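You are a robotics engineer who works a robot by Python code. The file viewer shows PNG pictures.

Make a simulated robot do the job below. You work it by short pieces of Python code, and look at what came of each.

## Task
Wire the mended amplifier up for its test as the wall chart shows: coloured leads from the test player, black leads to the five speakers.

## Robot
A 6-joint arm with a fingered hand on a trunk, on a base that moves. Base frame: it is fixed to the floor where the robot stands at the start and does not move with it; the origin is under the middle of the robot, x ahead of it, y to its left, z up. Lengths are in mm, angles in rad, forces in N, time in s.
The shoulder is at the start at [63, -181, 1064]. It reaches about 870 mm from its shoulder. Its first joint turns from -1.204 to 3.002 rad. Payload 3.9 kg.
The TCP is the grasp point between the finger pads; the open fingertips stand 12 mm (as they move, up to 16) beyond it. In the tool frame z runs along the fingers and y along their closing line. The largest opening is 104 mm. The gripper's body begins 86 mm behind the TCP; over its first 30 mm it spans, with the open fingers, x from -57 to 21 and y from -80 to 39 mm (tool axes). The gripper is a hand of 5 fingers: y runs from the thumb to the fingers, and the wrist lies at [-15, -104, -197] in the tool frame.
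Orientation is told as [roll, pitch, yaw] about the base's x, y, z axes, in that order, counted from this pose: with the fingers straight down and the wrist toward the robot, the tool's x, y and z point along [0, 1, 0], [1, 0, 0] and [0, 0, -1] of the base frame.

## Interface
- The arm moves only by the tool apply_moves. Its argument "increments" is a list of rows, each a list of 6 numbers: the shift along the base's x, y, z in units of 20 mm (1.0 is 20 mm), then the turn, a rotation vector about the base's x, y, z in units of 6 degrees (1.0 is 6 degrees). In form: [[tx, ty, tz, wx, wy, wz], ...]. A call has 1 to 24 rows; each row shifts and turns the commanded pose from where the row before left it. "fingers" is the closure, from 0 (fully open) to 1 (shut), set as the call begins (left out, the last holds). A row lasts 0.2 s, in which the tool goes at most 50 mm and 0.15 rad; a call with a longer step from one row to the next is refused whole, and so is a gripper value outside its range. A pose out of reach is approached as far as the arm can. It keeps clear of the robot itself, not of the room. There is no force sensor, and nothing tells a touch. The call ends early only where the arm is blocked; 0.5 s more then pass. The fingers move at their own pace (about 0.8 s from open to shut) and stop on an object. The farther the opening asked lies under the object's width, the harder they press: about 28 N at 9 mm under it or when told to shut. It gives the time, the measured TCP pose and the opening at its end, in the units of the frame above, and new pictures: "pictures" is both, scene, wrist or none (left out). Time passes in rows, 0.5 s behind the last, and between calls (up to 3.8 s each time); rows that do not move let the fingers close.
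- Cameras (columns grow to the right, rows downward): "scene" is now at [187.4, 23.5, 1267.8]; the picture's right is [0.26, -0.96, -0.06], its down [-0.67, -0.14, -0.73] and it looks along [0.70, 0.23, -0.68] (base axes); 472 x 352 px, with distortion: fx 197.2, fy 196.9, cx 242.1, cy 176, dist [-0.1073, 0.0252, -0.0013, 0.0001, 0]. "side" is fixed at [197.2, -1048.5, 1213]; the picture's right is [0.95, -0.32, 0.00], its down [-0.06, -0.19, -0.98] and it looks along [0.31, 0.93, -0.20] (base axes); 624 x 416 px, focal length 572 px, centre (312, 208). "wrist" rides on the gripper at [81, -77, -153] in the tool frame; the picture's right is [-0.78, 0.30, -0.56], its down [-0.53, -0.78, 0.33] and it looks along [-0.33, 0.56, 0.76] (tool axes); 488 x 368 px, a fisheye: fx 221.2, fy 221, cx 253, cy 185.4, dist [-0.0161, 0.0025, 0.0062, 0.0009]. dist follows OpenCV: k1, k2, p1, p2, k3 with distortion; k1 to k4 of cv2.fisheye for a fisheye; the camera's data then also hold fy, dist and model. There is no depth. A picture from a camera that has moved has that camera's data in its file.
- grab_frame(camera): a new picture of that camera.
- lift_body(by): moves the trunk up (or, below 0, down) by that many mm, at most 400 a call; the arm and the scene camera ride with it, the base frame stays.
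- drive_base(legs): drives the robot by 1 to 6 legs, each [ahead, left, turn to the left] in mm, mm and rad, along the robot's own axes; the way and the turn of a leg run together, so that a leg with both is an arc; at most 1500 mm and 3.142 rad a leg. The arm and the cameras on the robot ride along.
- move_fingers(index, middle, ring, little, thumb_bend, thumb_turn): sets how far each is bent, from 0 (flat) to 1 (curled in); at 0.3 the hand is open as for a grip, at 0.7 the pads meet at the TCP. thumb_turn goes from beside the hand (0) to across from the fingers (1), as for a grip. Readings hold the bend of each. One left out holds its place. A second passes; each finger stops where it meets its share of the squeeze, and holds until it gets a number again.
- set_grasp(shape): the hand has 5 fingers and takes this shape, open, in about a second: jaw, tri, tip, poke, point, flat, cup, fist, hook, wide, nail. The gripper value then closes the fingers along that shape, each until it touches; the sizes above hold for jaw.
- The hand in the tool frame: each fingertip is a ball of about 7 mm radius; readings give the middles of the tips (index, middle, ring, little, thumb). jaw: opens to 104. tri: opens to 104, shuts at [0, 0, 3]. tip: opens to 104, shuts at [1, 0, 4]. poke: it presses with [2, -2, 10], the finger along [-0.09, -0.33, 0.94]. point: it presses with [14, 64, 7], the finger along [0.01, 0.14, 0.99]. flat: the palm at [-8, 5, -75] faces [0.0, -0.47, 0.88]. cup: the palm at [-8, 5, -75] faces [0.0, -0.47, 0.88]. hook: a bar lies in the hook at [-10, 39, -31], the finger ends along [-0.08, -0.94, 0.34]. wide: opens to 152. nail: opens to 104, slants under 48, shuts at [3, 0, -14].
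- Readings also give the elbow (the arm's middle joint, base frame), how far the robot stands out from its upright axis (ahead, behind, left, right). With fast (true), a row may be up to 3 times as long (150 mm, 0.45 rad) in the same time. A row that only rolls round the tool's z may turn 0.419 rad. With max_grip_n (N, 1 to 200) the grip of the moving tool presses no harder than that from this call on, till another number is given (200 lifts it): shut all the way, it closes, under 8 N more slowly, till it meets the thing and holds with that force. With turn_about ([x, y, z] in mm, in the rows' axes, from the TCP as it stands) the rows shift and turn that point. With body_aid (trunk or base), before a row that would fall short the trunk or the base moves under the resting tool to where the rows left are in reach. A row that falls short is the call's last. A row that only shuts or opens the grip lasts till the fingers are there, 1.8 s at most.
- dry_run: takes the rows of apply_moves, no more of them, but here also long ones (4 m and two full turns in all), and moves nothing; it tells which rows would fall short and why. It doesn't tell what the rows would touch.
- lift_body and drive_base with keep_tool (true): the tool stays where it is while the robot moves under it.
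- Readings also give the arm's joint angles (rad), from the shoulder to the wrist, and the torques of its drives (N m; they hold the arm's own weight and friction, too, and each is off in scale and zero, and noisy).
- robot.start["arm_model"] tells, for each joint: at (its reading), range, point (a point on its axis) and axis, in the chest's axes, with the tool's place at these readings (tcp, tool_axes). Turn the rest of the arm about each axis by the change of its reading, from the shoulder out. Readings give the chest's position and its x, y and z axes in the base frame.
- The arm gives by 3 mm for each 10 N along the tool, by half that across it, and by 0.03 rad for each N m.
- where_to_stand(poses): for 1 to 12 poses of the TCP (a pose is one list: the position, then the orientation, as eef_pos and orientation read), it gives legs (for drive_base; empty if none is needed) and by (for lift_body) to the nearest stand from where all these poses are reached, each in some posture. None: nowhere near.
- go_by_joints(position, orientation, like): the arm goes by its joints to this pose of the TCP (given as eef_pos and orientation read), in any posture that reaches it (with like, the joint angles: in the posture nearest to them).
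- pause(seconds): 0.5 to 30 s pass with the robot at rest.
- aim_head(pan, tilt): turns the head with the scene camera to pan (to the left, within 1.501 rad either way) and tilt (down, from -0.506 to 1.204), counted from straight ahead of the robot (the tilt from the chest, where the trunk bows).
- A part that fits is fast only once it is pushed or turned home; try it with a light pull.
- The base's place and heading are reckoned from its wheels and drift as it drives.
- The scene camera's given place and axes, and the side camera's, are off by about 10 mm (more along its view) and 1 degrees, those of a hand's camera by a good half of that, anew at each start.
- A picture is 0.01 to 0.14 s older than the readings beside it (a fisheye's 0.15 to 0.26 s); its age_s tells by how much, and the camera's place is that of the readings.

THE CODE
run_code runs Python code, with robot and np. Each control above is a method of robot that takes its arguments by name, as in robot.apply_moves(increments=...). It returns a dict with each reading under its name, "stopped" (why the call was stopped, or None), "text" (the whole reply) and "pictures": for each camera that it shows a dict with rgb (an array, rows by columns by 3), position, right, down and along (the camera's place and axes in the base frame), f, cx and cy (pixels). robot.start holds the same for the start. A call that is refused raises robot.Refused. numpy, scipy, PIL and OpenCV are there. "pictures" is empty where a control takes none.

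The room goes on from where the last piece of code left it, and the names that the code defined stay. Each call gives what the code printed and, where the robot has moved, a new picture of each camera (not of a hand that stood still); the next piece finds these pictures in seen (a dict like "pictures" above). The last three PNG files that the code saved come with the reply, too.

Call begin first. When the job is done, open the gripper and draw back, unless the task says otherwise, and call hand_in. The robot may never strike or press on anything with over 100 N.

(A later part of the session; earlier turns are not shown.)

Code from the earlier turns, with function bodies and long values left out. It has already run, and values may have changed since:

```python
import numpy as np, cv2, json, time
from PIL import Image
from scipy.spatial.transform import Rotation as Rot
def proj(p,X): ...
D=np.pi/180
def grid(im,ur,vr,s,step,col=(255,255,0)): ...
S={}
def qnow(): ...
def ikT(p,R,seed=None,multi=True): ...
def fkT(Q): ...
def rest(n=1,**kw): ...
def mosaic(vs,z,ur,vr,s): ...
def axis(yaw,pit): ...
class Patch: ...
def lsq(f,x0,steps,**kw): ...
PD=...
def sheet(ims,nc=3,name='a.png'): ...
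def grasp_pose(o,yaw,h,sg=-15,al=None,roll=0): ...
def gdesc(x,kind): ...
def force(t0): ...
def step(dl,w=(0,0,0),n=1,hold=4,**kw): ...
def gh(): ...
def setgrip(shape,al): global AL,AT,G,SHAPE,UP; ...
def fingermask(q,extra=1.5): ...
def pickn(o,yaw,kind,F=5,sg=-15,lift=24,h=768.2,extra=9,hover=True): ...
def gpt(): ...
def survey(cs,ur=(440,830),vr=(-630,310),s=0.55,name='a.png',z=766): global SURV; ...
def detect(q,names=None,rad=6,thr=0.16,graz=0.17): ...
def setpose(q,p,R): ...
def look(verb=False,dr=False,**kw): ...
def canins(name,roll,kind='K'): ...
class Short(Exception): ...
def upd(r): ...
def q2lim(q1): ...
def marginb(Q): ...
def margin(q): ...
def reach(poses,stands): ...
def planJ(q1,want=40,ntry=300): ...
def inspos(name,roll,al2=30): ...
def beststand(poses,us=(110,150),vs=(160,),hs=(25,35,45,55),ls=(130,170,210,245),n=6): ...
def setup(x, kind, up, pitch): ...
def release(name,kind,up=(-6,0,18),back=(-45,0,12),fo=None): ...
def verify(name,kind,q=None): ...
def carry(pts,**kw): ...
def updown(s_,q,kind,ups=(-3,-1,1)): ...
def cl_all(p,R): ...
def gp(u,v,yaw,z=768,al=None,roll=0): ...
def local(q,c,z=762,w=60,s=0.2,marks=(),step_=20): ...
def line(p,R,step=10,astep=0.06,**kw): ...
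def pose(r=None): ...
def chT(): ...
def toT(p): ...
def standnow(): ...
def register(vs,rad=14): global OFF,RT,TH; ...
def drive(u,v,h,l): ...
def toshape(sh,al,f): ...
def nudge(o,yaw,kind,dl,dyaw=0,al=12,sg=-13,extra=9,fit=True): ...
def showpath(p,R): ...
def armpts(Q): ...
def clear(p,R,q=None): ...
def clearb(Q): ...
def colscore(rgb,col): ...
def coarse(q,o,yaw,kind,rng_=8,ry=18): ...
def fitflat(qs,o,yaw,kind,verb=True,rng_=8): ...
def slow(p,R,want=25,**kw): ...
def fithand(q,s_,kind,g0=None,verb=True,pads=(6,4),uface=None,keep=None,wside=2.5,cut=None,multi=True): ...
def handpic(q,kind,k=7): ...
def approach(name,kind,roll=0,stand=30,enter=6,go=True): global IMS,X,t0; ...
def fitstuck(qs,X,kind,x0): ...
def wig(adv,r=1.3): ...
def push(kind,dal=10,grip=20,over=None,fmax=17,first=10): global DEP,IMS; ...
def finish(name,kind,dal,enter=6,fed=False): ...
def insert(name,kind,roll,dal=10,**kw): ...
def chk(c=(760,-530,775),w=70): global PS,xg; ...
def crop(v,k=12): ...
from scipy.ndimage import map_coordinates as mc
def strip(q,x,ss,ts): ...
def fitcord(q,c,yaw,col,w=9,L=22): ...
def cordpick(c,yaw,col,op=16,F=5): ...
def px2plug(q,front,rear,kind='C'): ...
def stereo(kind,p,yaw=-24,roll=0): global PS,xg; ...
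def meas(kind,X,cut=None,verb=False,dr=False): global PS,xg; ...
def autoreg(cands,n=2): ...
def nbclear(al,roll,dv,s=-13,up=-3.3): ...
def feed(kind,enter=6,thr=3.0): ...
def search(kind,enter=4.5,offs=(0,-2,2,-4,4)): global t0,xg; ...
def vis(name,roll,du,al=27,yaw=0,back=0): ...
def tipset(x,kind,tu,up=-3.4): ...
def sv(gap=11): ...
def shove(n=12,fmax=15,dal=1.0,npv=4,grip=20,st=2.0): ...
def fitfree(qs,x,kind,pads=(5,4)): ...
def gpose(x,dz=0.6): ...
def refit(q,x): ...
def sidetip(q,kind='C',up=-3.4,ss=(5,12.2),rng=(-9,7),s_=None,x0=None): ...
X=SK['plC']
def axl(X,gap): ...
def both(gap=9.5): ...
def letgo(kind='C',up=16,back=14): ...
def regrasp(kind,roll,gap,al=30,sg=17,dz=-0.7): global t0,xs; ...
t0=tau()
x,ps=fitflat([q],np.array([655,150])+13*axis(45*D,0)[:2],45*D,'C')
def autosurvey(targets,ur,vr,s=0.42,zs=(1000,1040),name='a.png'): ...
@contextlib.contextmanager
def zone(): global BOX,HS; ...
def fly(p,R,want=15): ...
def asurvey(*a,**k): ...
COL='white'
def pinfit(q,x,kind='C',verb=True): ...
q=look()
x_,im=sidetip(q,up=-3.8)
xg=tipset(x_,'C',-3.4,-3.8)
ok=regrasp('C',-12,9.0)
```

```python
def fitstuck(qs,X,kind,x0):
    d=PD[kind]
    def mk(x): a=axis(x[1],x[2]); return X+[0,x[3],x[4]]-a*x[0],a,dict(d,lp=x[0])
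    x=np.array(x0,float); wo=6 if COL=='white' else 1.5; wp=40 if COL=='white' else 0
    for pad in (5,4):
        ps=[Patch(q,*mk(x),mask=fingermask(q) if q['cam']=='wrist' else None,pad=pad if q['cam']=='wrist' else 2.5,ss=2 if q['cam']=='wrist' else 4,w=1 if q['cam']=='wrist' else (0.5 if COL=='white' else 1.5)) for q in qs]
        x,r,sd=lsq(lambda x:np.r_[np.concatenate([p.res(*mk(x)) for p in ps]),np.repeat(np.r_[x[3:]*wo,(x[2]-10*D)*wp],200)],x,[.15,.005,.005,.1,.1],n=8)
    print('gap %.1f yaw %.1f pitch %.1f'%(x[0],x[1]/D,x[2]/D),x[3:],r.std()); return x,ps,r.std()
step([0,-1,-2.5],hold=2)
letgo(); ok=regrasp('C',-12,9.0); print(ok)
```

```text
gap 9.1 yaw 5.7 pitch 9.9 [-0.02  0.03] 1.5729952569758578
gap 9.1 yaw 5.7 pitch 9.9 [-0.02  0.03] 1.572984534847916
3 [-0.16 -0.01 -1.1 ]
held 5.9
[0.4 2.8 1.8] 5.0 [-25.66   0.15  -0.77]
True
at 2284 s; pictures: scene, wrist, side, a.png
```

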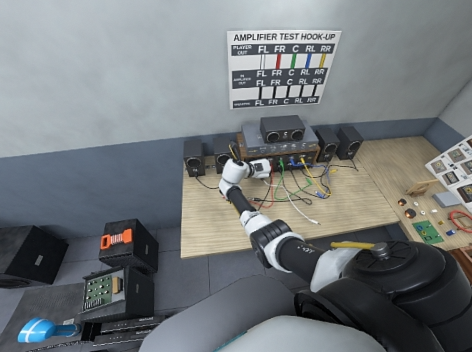

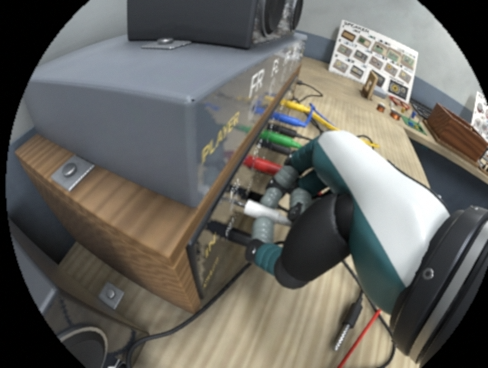

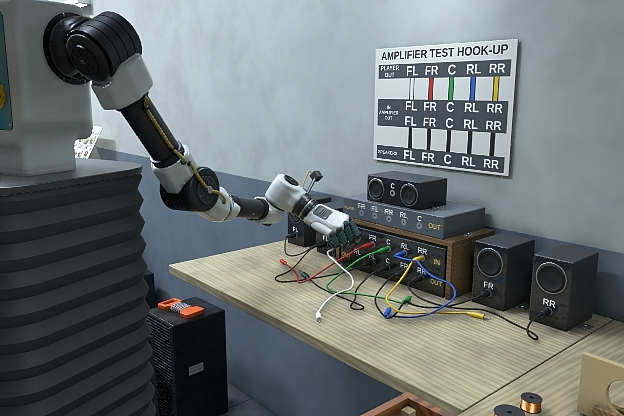

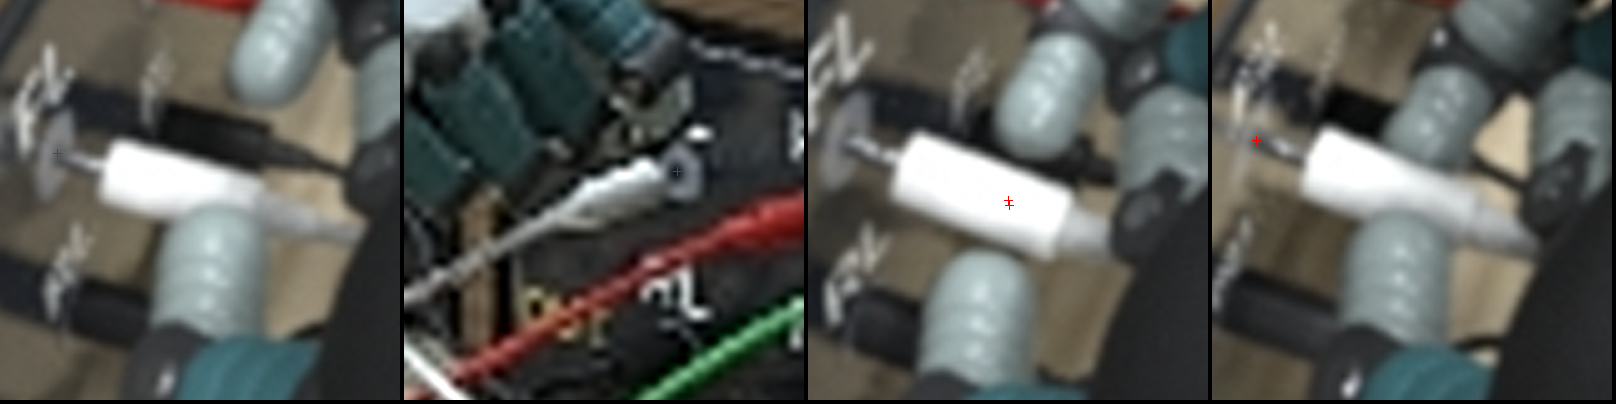

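```python
F=shove(n=10,fmax=13.0,dal=1.0,grip=17); both(0)
```

```text
-24:2.9 -22:2.5 -20:4.3 -18:5.8 -16:7.4 -14:9.3 -12:10.9 -10:9.8 -8:11.9 -6:15.6 [15.6  2.2  0.7] 5.8 [60. 11.  5.]
at 2295 s; pictures: scene, wrist, side, c.png, b.png
```

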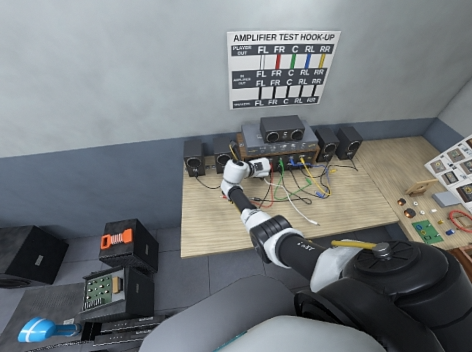

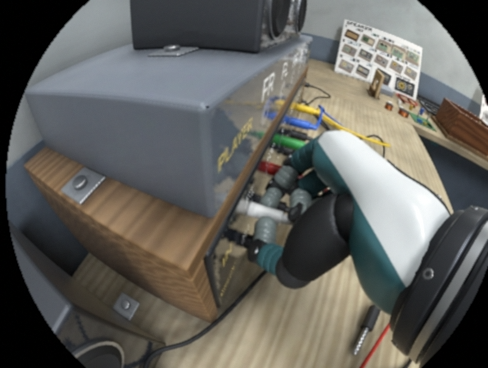

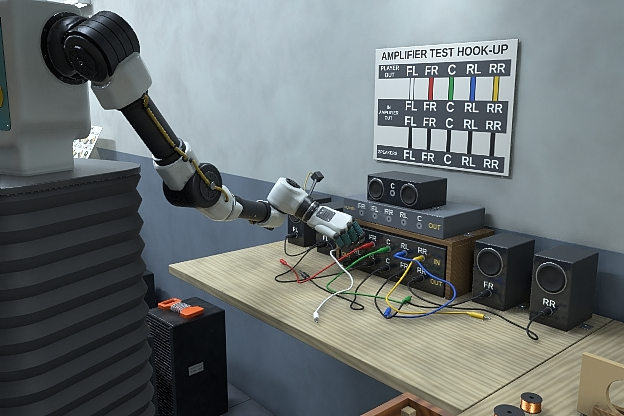

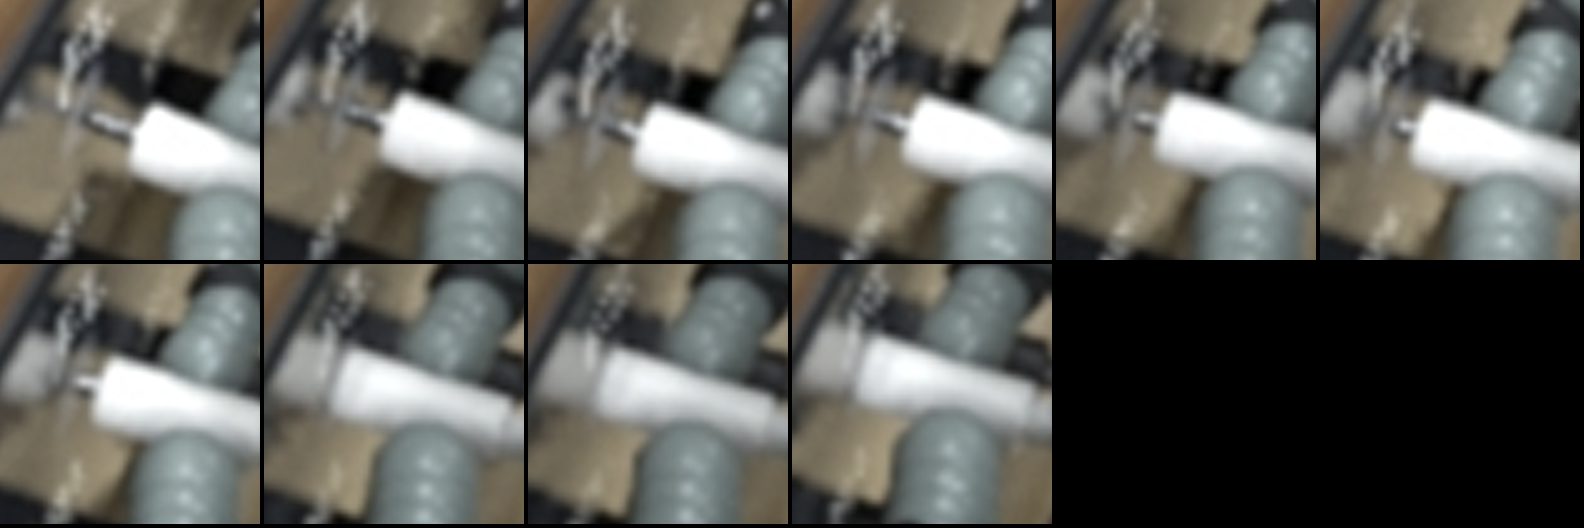

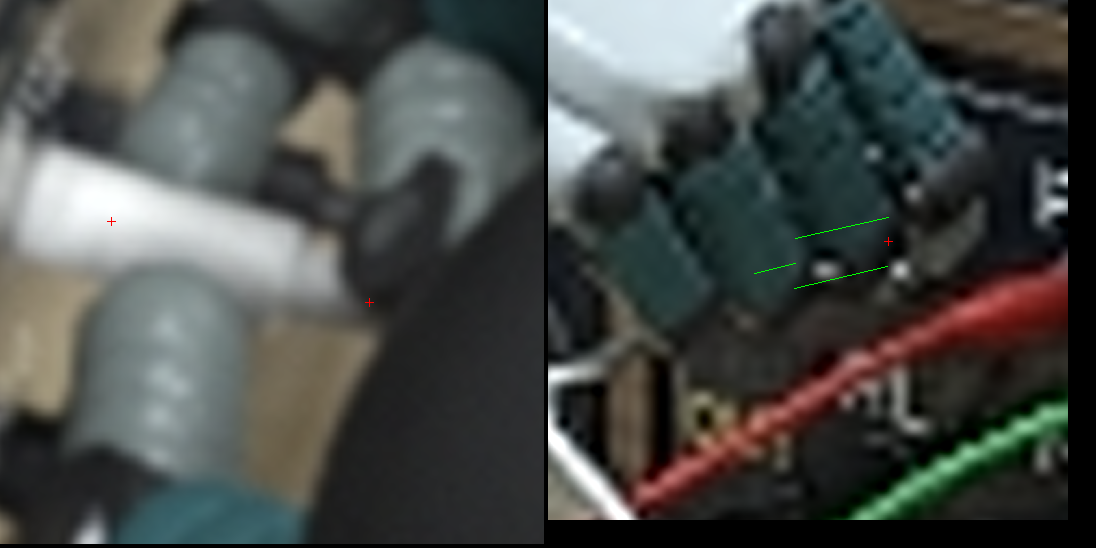

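```python
release('inFL','C')
step([-20,0,25],n=2); print(gpt())
asurvey([(560,-200),(640,-330),(600,30),(700,-430)],ur=(440,830),vr=(-520,220),s=0.42,zs=(1010,1050))
```

```text
pull [-3.3  3.7  1.8]
inFL gap by rear edge 0.25 rings 6
[710.41 -49.57 893.26]
[([560, -200, 1050], 120, -5, 10), ([640, -330, 1010], 50, -5, 10), ([600, 30, 1050], 70, -5, 10), ([700, -430, 1010], 10, -5, 10)]
Traceback (most recent call last):
  File "code57", line 6, in camgoto
    r=goto(p,R)
  File "code50", line 19, in goto
    r=runpath(pa,**kw); EST['p'],EST['R']=p,R; return r
  File "code10", line 50, in runpath
    r=upd(robot.apply_moves(increments=rows[i:i+24],**kw))
  File "code61", line 8, in upd
    if bad or r.get('stopped'): raise Short(str(r.get('stopped'))+' '+' '.join(str(r[k]) for k in bad))
                                ^^^^^^^^^^^^^^^^^^^^^^^^^^^^^^^^^^^^^^^^^^^^^^^^^^^^^^^^^^^^^^^^^^^^^^^
Short: None row 18 (row 18: the arm can't take that pose from this posture; short by 6.0 mm and 0.052 rad)
at 2309 s; pictures: scene, wrist, side, b.png
```

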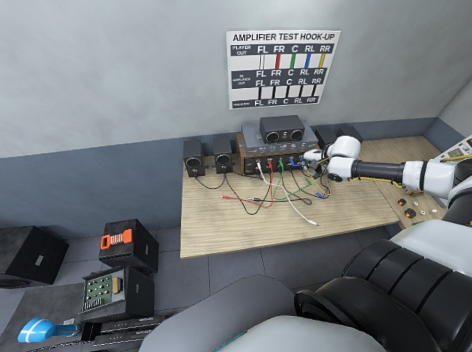

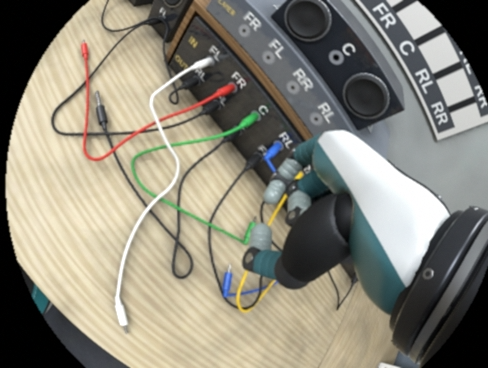

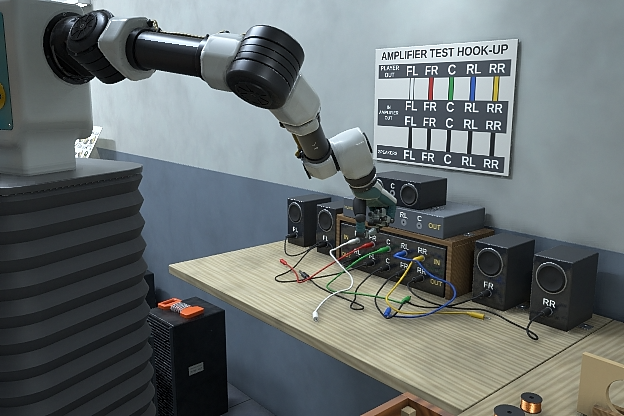

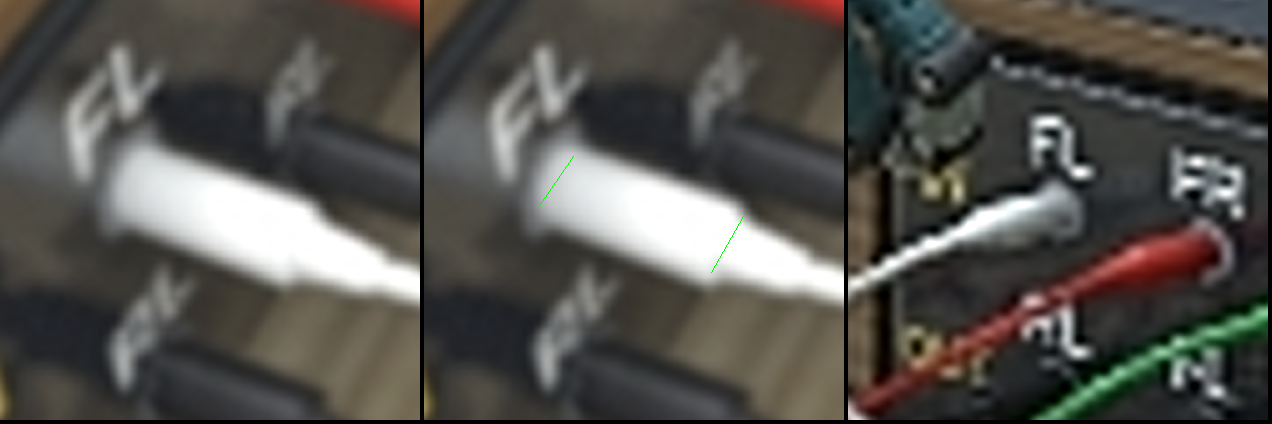

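```python
q0=look(); print(qnow(),gpt())
with zone():
    survey([([640,-330,1010],50,-5,10),([600,30,1050],70,-5,10)],ur=(440,830),vr=(-520,220),s=0.42)
SURV.append(q0); ur=(440,830);vr=(-520,220)
Image.fromarray(grid(mosaic(SURV,766,ur,vr,0.42),ur,vr,0.42,50,(255,0,255))).save('a.png')
```

```text
[-0.6   1.49  1.8   0.85 -0.5   0.67] [ 657.35 -222.86  913.78]
Traceback (most recent call last):
  File "code57", line 4, in camgoto
    R=Rplug(yaw*D,al*D,roll*D); p=np.array(c,float)-R@CT; q=ikT(p,R)
                                                            ~~~^^^^^
  File "code10", line 10, in ikT
    Q,ok=ikb(np.tile(Rc.T@(np.array(p,float)-c),(n,1)),np.tile(Rc.T@R,(n,1,1)),sd,50)
         ~~~^^^^^^^^^^^^^^^^^^^^^^^^^^^^^^^^^^^^^^^^^^^^^^^^^^^^^^^^^^^^^^^^^^^^^^^^^
  File "code6", line 13, in ikb
    pc,Rc,ps,ax=fkb(Q[act]); M=R[act]@Rc.transpose(0,2,1)
                ~~~^^^^^^^^
  File "code6", line 6, in fkb
    ps[:,i]=R@PT[i]+t; ax[:,i]=R@AX[i]; d=(Q[:,i]-q0[i])[:,None,None]
                                                  ~~^^^
KeyError: 0
at 2309 s; pictures: none, as the robot has not moved
```

```python
qv0=q0
am=robot.start['arm_model']
q0=np.array(am['at'])[[0,1,3,4,5,6]]
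pf,Rf,_=fkT(qnow()[None]); p,R=pose(); print(pf[0]-p,Rot.from_matrix(Rf[0]@R.T).as_rotvec())
print(ikT(p,R),qnow())
```

```text
[-1.23 -0.41  3.42] [-0. -0.  0.]
[-0.72  1.59  1.77  0.78 -0.38  0.84] [-0.6   1.49  1.8   0.85 -0.5   0.67]
at 2309 s; pictures: none, as the robot has not moved
```

```python
with zone():
    survey([([640,-330,1010],50,-5,10),([600,30,1050],70,-5,10)],ur=(440,830),vr=(-520,220),s=0.42)
SURV.append(qv0); ur=(440,830);vr=(-520,220)
Image.fromarray(grid(mosaic(SURV,766,ur,vr,0.42),ur,vr,0.42,50,(255,0,255))).save('a.png')
```

```text
at 2319 s; pictures: scene, wrist, side, a.png
```

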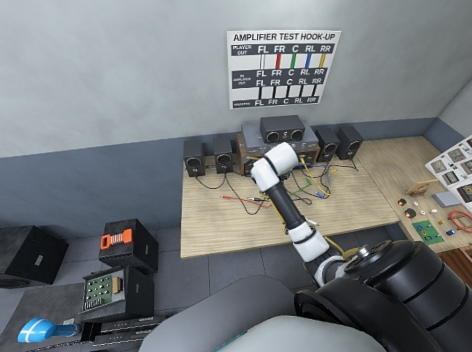

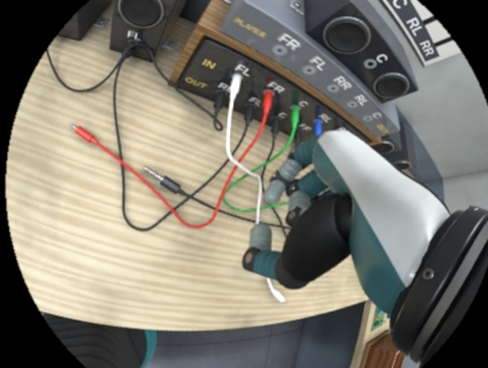

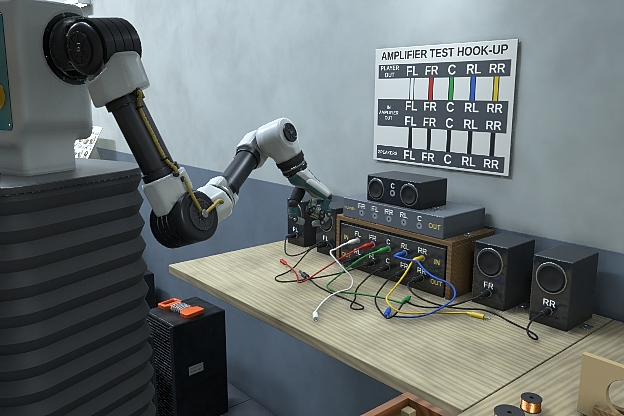

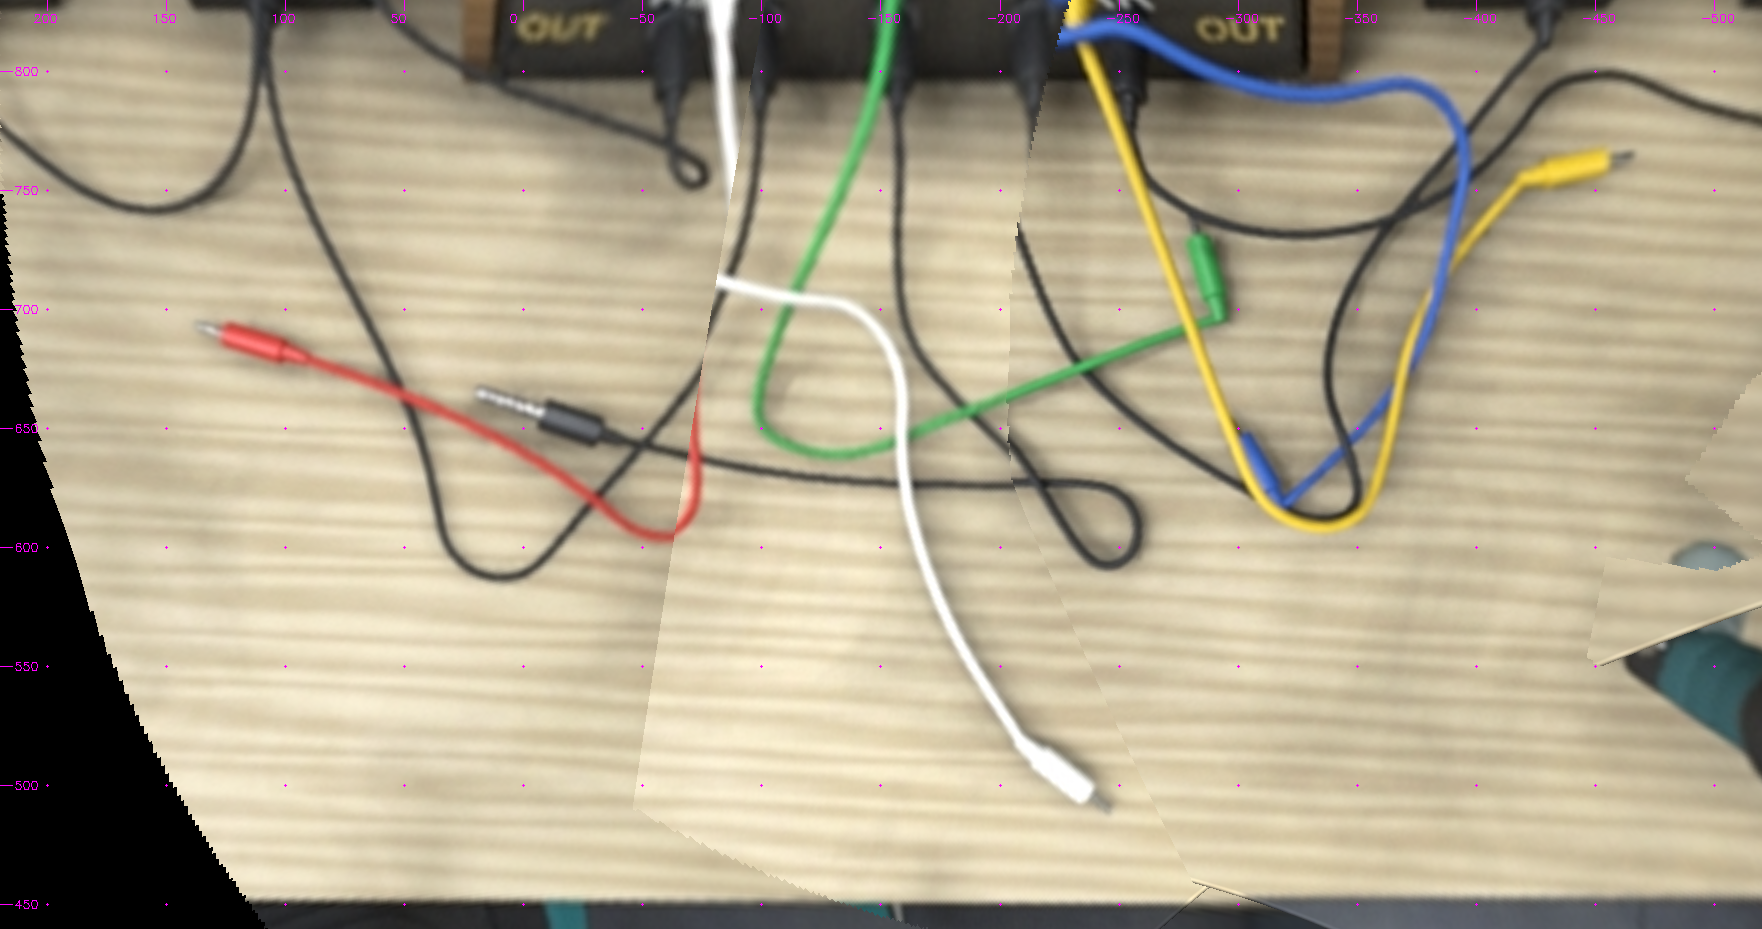

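```python
def yawmap(pts,al,stand=None,yaws=range(-60,200,15),z=768,th=0.06):
    setgrip('nail',al); st=stand or standnow()
    P=[gp(u,v,y,z,al) for u,v in pts for y in yaws]; mg=reach(P,[st])[0][0].reshape(len(pts),-1); ys=np.array(list(yaws))
    for pt,m in zip(pts,mg): print(pt,''.join('#' if t>th else '.' for t in m),ys[m>th][[0,-1]] if (m>th).any() else '')
pts=[(500,-228),(540,-130),(540,-40),(560,40),(600,80),(630,-105),(660,-200),(550,-300),(620,-340),(560,-400),(640,-420),(700,-390)]
print('al0'); yawmap(pts,0); print('al27'); yawmap(pts,27)
for n in ('plC','plRL','plRR','plFL','plFR'): print(n,reach(inspos(n,-14),[standnow(),(110,135,25*D,245),(110,172,39*D,245),(110,80,25*D,245)])[0].round(2).tolist())
```

```text
al0
(500, -228) ..##########.##### [-30 195]
(540, -130) ...############### [-15 195]
(540, -40) ..........######.# [ 90 195]
(560, 40) ............###### [120 195]
(600, 80) .##.........###### [-45 195]
(630, -105) ################## [-60 195]
(660, -200) ..##############.. [-30 165]
(550, -300) ###########.###### [-60 195]
(620, -340) ..############.... [-30 135]
(560, -400) .#########.##..... [-45 120]
(640, -420) ....#######....... [ 0 90]
(700, -390) ......####........ [30 75]
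al27
(500, -228) .#######...####### [-45 195]
(540, -130) .##.############## [-45 195]
(540, -40) ........########## [ 60 195]
(560, 40) ..........######## [ 90 195]
(600, 80) ..........#######. [ 90 180]
(630, -105) .##############... [-45 150]
(660, -200) .############..... [-45 120]
(550, -300) .#######..###..... [-45 120]
(620, -340) ########.##....... [-60  90]
(560, -400) #######..#........ [-60  75]
(640, -420) ..#####.#......... [-30  60]
(700, -390) ...#####.......... [-15  45]
plC [[0.58, 0.61, 0.59], [0.59, 0.65, 0.57], [0.25, 0.46, 0.53], [0.51, 0.56, 0.58]]
plRL [[0.49, 0.52, 0.54], [0.53, 0.58, 0.59], [0.4, 0.52, 0.58], [0.43, 0.48, 0.5]]
plRR [[0.4, 0.43, 0.46], [0.45, 0.5, 0.52], [0.37, 0.44, 0.55], [0.35, 0.4, 0.43]]
plFL [[0.3, 0.35, 0.38], [0.36, 0.41, 0.44], [0.31, 0.39, 0.49], [0.27, 0.32, 0.36]]
plFR [[0.21, 0.27, 0.31], [0.28, 0.33, 0.37], [0.28, 0.35, 0.46], [0.19, 0.25, 0.3]]
at 2319 s; pictures: none, as the robot has not moved
```

```python
pts=[(507,-221),(520,-130),(530,-40),(540,40),(560,100),(630,-105),(490,-200),(690,110)]
for st in [(110,172,39*D,210),(110,172,39*D,245),(110,185,30*D,225)]:
    print(st); print('al0'); yawmap(pts,0,st); print('al27'); yawmap(pts,27,st)
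```

```text
(110, 172, 0.6806784082777885, 210)
al0
(507, -221) ...###...........# [-15 195]
(520, -130) #.#######........# [-60 195]
(530, -40) ....#########...## [  0 195]
(540, 40) ....############## [  0 195]
(560, 100) ....#.....######## [  0 195]
(630, -105) ..#########...#### [-30 195]
(490, -200) #..###...........# [-60 195]
(690, 110) ..################ [-30 195]
al27
(507, -221) #.............#### [-60 195]
(520, -130) ...#####......#### [-15 195]
(530, -40) ..########...##### [-30 195]
(540, 40) .......####..##### [ 45 195]
(560, 100) ........########## [ 60 195]
(630, -105) ..#######...###... [-30 150]
(490, -200) #.............#### [-60 195]
(690, 110) ..##############.. [-30 165]
(110, 172, 0.6806784082777885, 245)
al0
(507, -221) ..######........## [-30 195]
(520, -130) ..#########....### [-30 195]
(530, -40) ...##########..### [-15 195]
(540, 40) ....############## [  0 195]
(560, 100) ....#.....######## [  0 195]
(630, -105) ############..#### [-60 195]
(490, -200) ..######........## [-30 195]
(690, 110) ...############### [-15 195]
al27
(507, -221) #............##... [-60 150]
(520, -130) ...#####.....##### [-15 195]
(530, -40) ..########..###### [-30 195]
(540, 40) .......####.###### [ 45 195]
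(560, 100) ........########## [ 60 195]
(630, -105) ..#######..###.... [-30 135]
(490, -200) #............##### [-60 195]
(690, 110) ...############... [-15 150]
(110, 185, 0.5235987755982988, 225)
al0
(507, -221) .#########.....### [-45 195]
(520, -130) ...########...#### [-15 195]
(530, -40) ...############### [-15 195]
(540, 40) ...#.....######### [-15 195]
(560, 100) ...#.......#####.. [-15 165]
(630, -105) ################## [-60 195]
(490, -200) .#########.....### [-45 195]
(690, 110) ....############## [  0 195]
al27
(507, -221) ...####.....###... [-15 150]
(520, -130) ..#######...###### [-30 195]
(530, -40) ..#..#####..###### [-30 195]
(540, 40) ........########## [ 60 195]
(560, 100) .........######### [ 75 195]
(630, -105) .########..###.... [-45 135]
(490, -200) ...####......##### [-15 195]
(690, 110) ...############... [-15 150]
at 2319 s; pictures: none, as the robot has not moved
```

```python
pts=[(507,-221),(520,-130),(530,-40),(540,40),(560,100),(600,100)]
for st in [standnow(),(110,172,39*D,245),(110,185,30*D,225)]:
    print(st); print('al0'); yawmap(pts,0,st,yaws=range(60,280,10))
```

```text
(111.5, 135.3, 0.34546509799995884, 215.0)
al0
(507, -221) ######.############... [ 60 240]
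(520, -130) ##################.... [ 60 230]
(530, -40) ...########...###..... [ 90 220]
(540, 40) ......###########..... [120 220]
(560, 100) .........#########.... [150 230]
(600, 100) .......##############. [130 260]
(110, 172, 0.6806784082777885, 245)
al0
(507, -221) ...........########### [170 270]
(520, -130) #####......########### [ 60 270]
(530, -40) #######...############ [ 60 270]
(540, 40) #####################. [ 60 260]
(560, 100) ...#################.. [ 90 250]
(600, 100) #####################. [ 60 260]
(110, 185, 0.5235987755982988, 225)
al0
(507, -221) ##........############ [ 60 270]
(520, -130) #####....############. [ 60 260]
(530, -40) ####################.. [ 60 250]
(540, 40) .##################... [ 70 240]
(560, 100) ....########...####... [100 240]
(600, 100) ..#################... [ 80 240]
at 2319 s; pictures: none, as the robot has not moved
```

```python
COL='white'; setgrip('nail',0)
o=np.array([496,-235.]); yaw=233*D
p,R=grasp_pose(o,yaw,800,-15); print(ikT(p,R),margin(ikT(p,R)),qnow())
fly(*gp(520,-130,120,870,0)); line(*gp(510,-180,190,840,0)); line(*gp(505,-223,230,805,0))
q=look(); x,ps=fitflat([q],o,yaw,'C',rng_=12); sheet([ps[0].pic(4),local(q,o,764)],2)
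```

```text
[ 0.01  0.84  1.37  1.34 -1.87 -2.26] 0.1405113058186518 [ 0.12  0.33  1.96 -0.03 -1.75  0.67]
no IK [ 521.68 -131.92  855.5 ]
Traceback (most recent call last):
  File "code284", line 4, in <module>
    fly(*gp(520,-130,120,870,0)); line(*gp(510,-180,190,840,0)); line(*gp(505,-223,230,805,0))
    ~~~^^^^^^^^^^^^^^^^^^^^^^^^^
  File "code266", line 16, in fly
    if r is None or r['stopped']: raise Short('no flight')
                                  ^^^^^^^^^^^^^^^^^^^^^^^^
Short: no flight
at 2319 s; pictures: none, as the robot has not moved
```

```python
for a in ((505,-223,230,805,0),(520,-130,170,800,0),(530,-60,130,800,0),(540,10,110,790,0),(540,10,110,769,0)):
    qq=ikT(*gp(*a)); print(a,qq,None if qq is None else margin(qq))
fly(*gp(505,-223,230,805,0))
q=look(); x,ps=fitflat([q],o,yaw,'C',rng_=12); sheet([ps[0].pic(4),local(q,o,764)],2)
```

```text
(505, -223, 230, 805, 0) [-0.01  0.87  1.39  1.4  -1.83 -2.2 ] 0.17550462490918672
(520, -130, 170, 800, 0) [-0.38  1.01  1.77  1.56 -0.94 -1.16] 0.74638770722895
(530, -60, 130, 800, 0) [-0.42  0.63  2.    0.65 -0.85 -0.14] 0.5151694885007094
(540, 10, 110, 790, 0) [-0.27  0.16  1.96  0.11 -1.03  0.07] 0.11344730969872108
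(540, 10, 110, 769, 0) [-0.27  0.14  1.89  0.11 -0.96  0.05] 0.10119437638391149
flat [ 498.1 -236.3  764.9] [232.5   0. ] rms 1.02 coarse 0.90 [ 2.1 -0.3]
at 2325 s; pictures: scene, wrist, side, a.png
```

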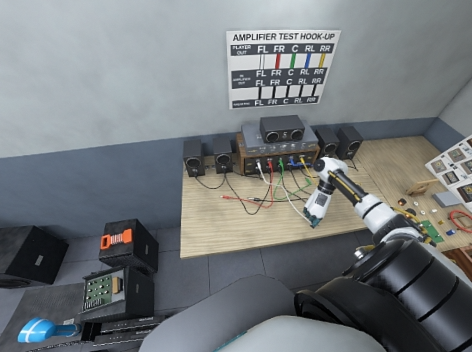

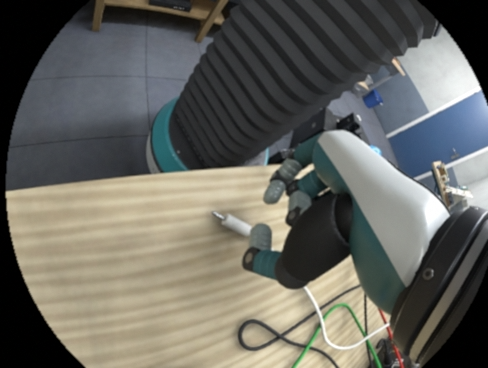

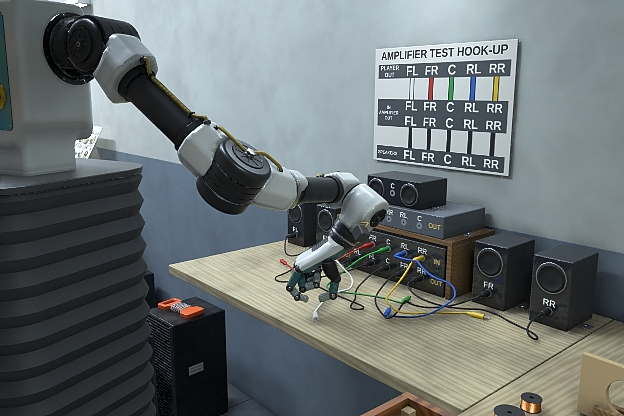

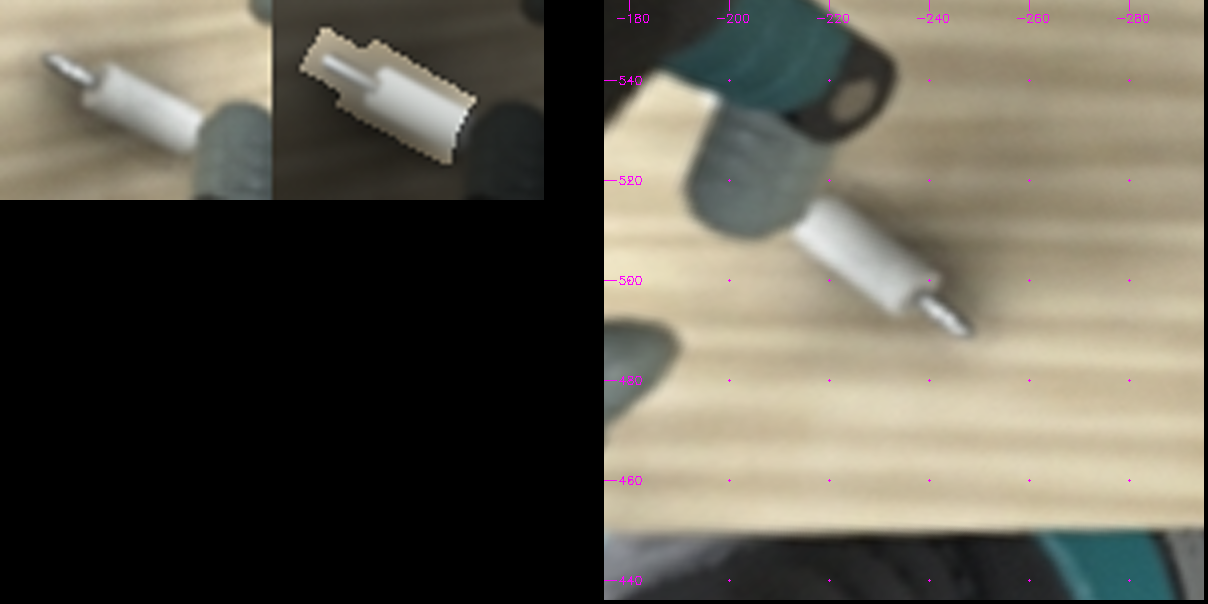

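```python
xg=pickn(x[:2],x[3],'C',sg=-15,lift=14,h=768.0)
```

```text
flat [ 499.2 -235.3  764.9] [232.1   0. ] rms 0.85 coarse 0.83 [ 1.1 -1. ]
flat [ 499.1 -236.7  764.9] [235.1   0. ] rms 1.03 coarse 0.86 [ 0.9 -1.5]
at [ 0.09 -0.78  0.85 -0.27  0.19 -0.07] 768.9 0.0
at [ 0.86  0.71 -0.3   0.19 -0.3  -0.01] 767.7 -1.6
shut 5.8 [3.5, 9.4, -14.0] [2.5, -11.6, -15.4] 768.2 [ 0.97  0.51 -2.61]
hand s=-15.5 y=0.2 up=-3.3 yaw=-1.0 pitch=-0.0 tip [29.2 -0.3 -3.3] rms 0.86
lifted 5.8 [3.5, 9.4, -14.0] [2.5, -11.6, -15.4]
hand s=-15.2 y=1.2 up=-3.3 yaw=-8.6 pitch=0.0 tip [28.8 -3.  -3.3] rms 0.92
at 2336 s; pictures: scene, wrist, side, a.png
```

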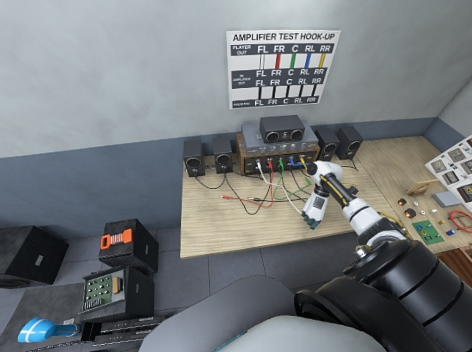

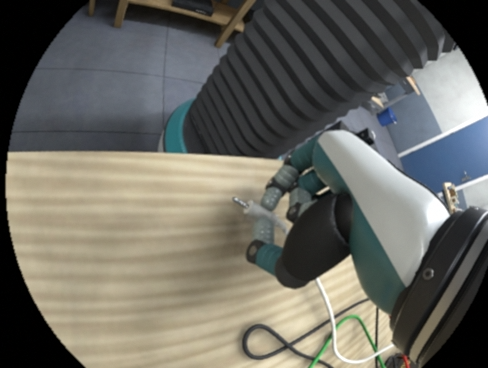

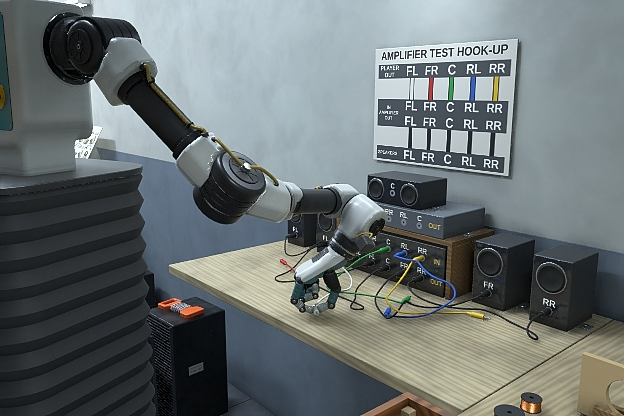

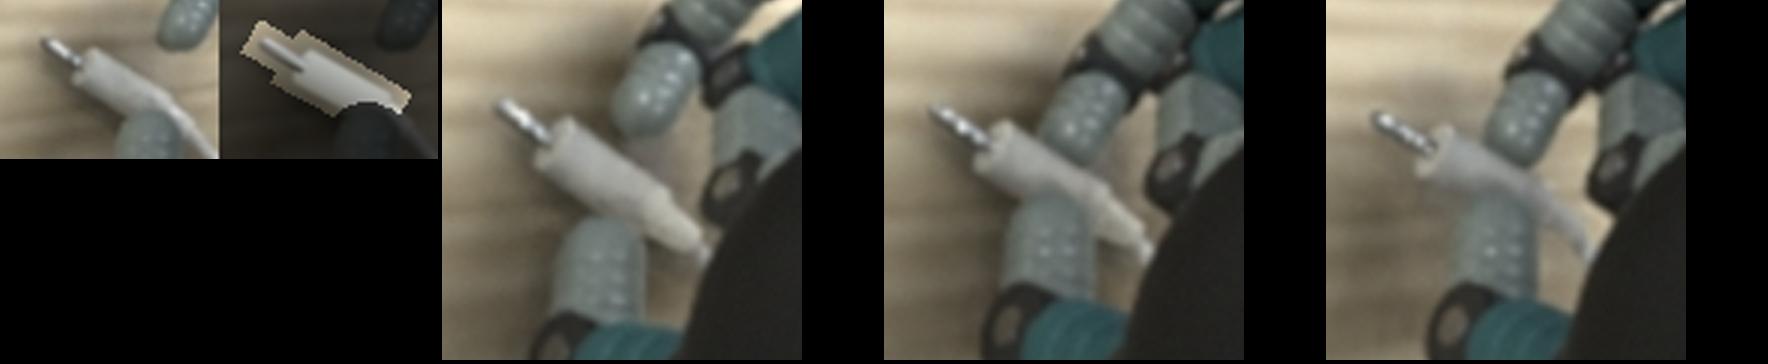

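```python
rest(3,fingers=1.0,max_grip_n=8)
for a in ((505,-130,195,792,0),(510,-50,150,795,0),(525,20,115,790,0),(535,30,108,780,0)):
    line(*gp(*a)); print(S['opening'])
q=look(); print(gh())
```

```text
5.3
5.3
5.3
5.2
779.4
at 2348 s; pictures: scene, wrist, side
```

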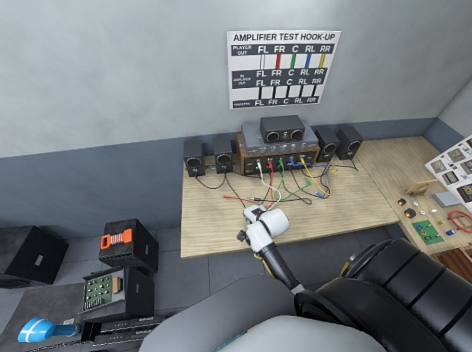

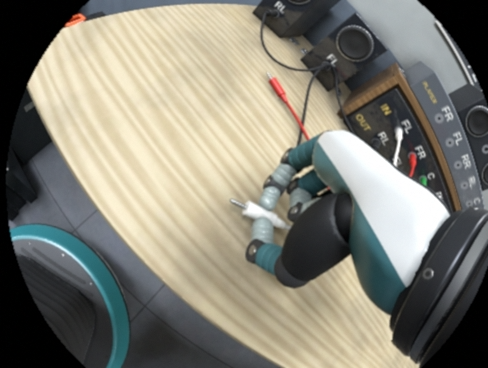

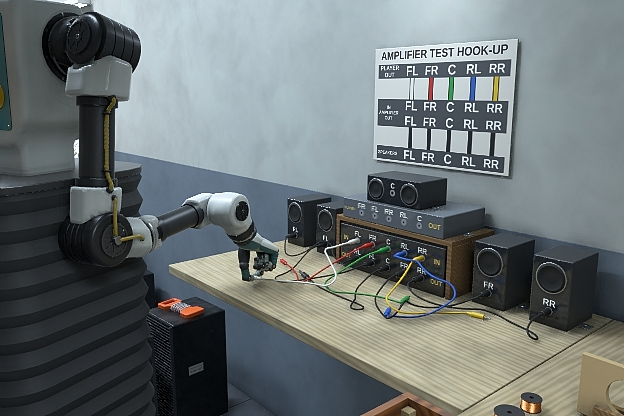

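```python
def laydown(h=769.3,op=24,up=35):
    look(); step([0,0,h-gh()],n=max(2,int(abs(h-gh())/6)+1)); rest(4,fingers=1-op/104,max_grip_n=200); upd(robot.move_fingers(middle=1,ring=1,little=1)); step([0,0,up],n=4)
laydown()
with zone(): survey([([570,-20,1020],70,-5,10),([640,-200,1030],50,-5,10)],ur=(440,830),vr=(-420,160),s=0.4)
```

```text
at 2360 s; pictures: scene, wrist, side, a.png
```

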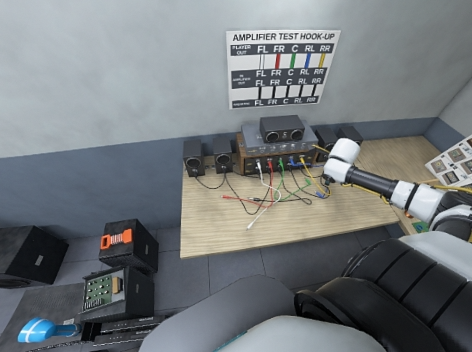

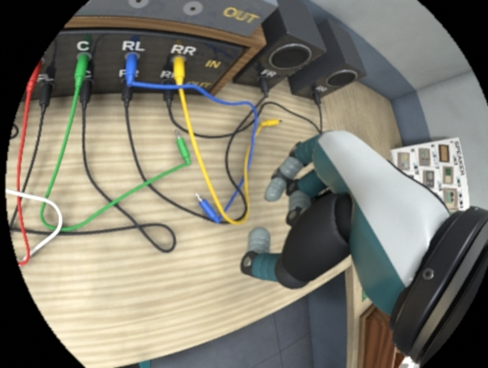

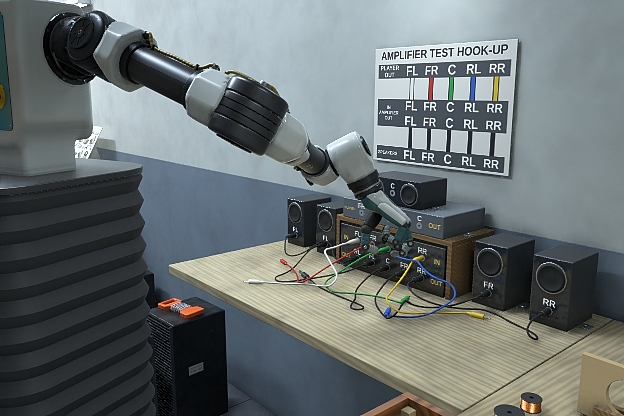

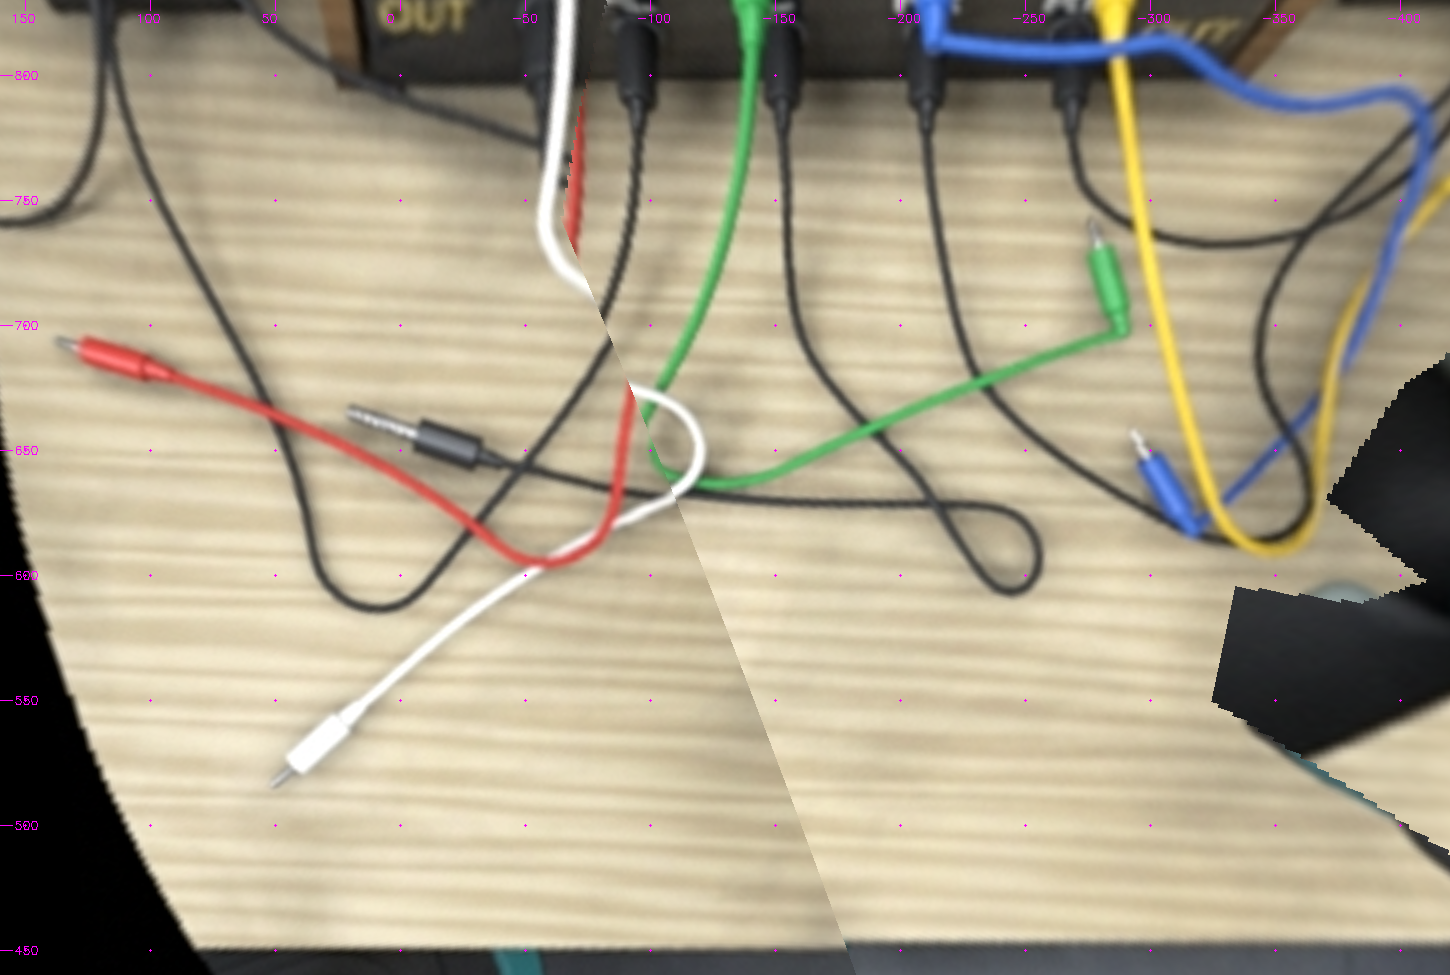

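```python
with zone(): survey([([640,-330,1010],50,-5,10),([690,-430,1010],10,-5,10),([560,-330,1000],30,10,10)],ur=(540,830),vr=(-520,-180),s=0.3)
def cord3(qs,col,ur,vr,zr=(761,865),h=2.):
    U,V,Zz=np.meshgrid(np.arange(*ur,h),np.arange(*vr,h),np.arange(*zr,h),indexing='ij'); Y=np.stack([U,V,Zz],-1).reshape(-1,3); m=np.ones(len(Y)); n=np.zeros(len(Y))
    for q in qs:
        sc_=colscore(q['rgb'],col); fm=fingermask(q,1.0) if q['cam']=='wrist' else np.zeros(sc_.shape,bool); uv=proj(q,Y); H,W=sc_.shape
        ok=(uv[:,0]>8)&(uv[:,0]<W-8)&(uv[:,1]>1)&(uv[:,1]<H-2); ok&=mc(fm.astype(float),[uv[:,1],uv[:,0]],order=0)<.5
        if q['cam']=='wrist': ok&=np.hypot(uv[:,0]-q['cx'],uv[:,1]-q['cy'])<238
        m=np.where(ok,np.minimum(m,mc(sc_,[uv[:,1],uv[:,0]],order=1)),m); n+=ok
    return Y[(m>0.45)&(n>=3)]
def summ(Y,cell=20):
    from scipy.cluster.hierarchy import fcluster,linkage
    if len(Y)>3000: Y=Y[::len(Y)//3000+1]
    l=fcluster(linkage(Y,'complete'),cell*1.3,'distance'); return [(Y[l==k].mean(0).round().astype(int).tolist(),int((l==k).sum())) for k in np.unique(l) if (l==k).sum()>4]
for col in ('yellow','blue'): print(col,summ(cord3(SURV,col,(580,790),(-480,-200))))
```

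```text
skip [560, -330, 1000] [ 540.33 -397.39  832.9 ] None
Traceback (most recent call last):
  File "code289", line 14, in <module>
    for col in ('yellow','blue'): print(col,summ(cord3(SURV,col,(580,790),(-480,-200))))
                                            ~~~~^^^^^^^^^^^^^^^^^^^^^^^^^^^^^^^^^^^^^^^
  File "code289", line 13, in summ
    l=fcluster(linkage(Y,'complete'),cell*1.3,'distance'); return [(Y[l==k].mean(0).round().astype(int).tolist(),int((l==k).sum())) for k in np.unique(l) if (l==k).sum()>4]
               ~~~~~~~^^^^^^^^^^^^^^
ValueError: The number of observations cannot be determined on an empty distance matrix.
at 2366 s; pictures: scene, wrist, side, a.png
```

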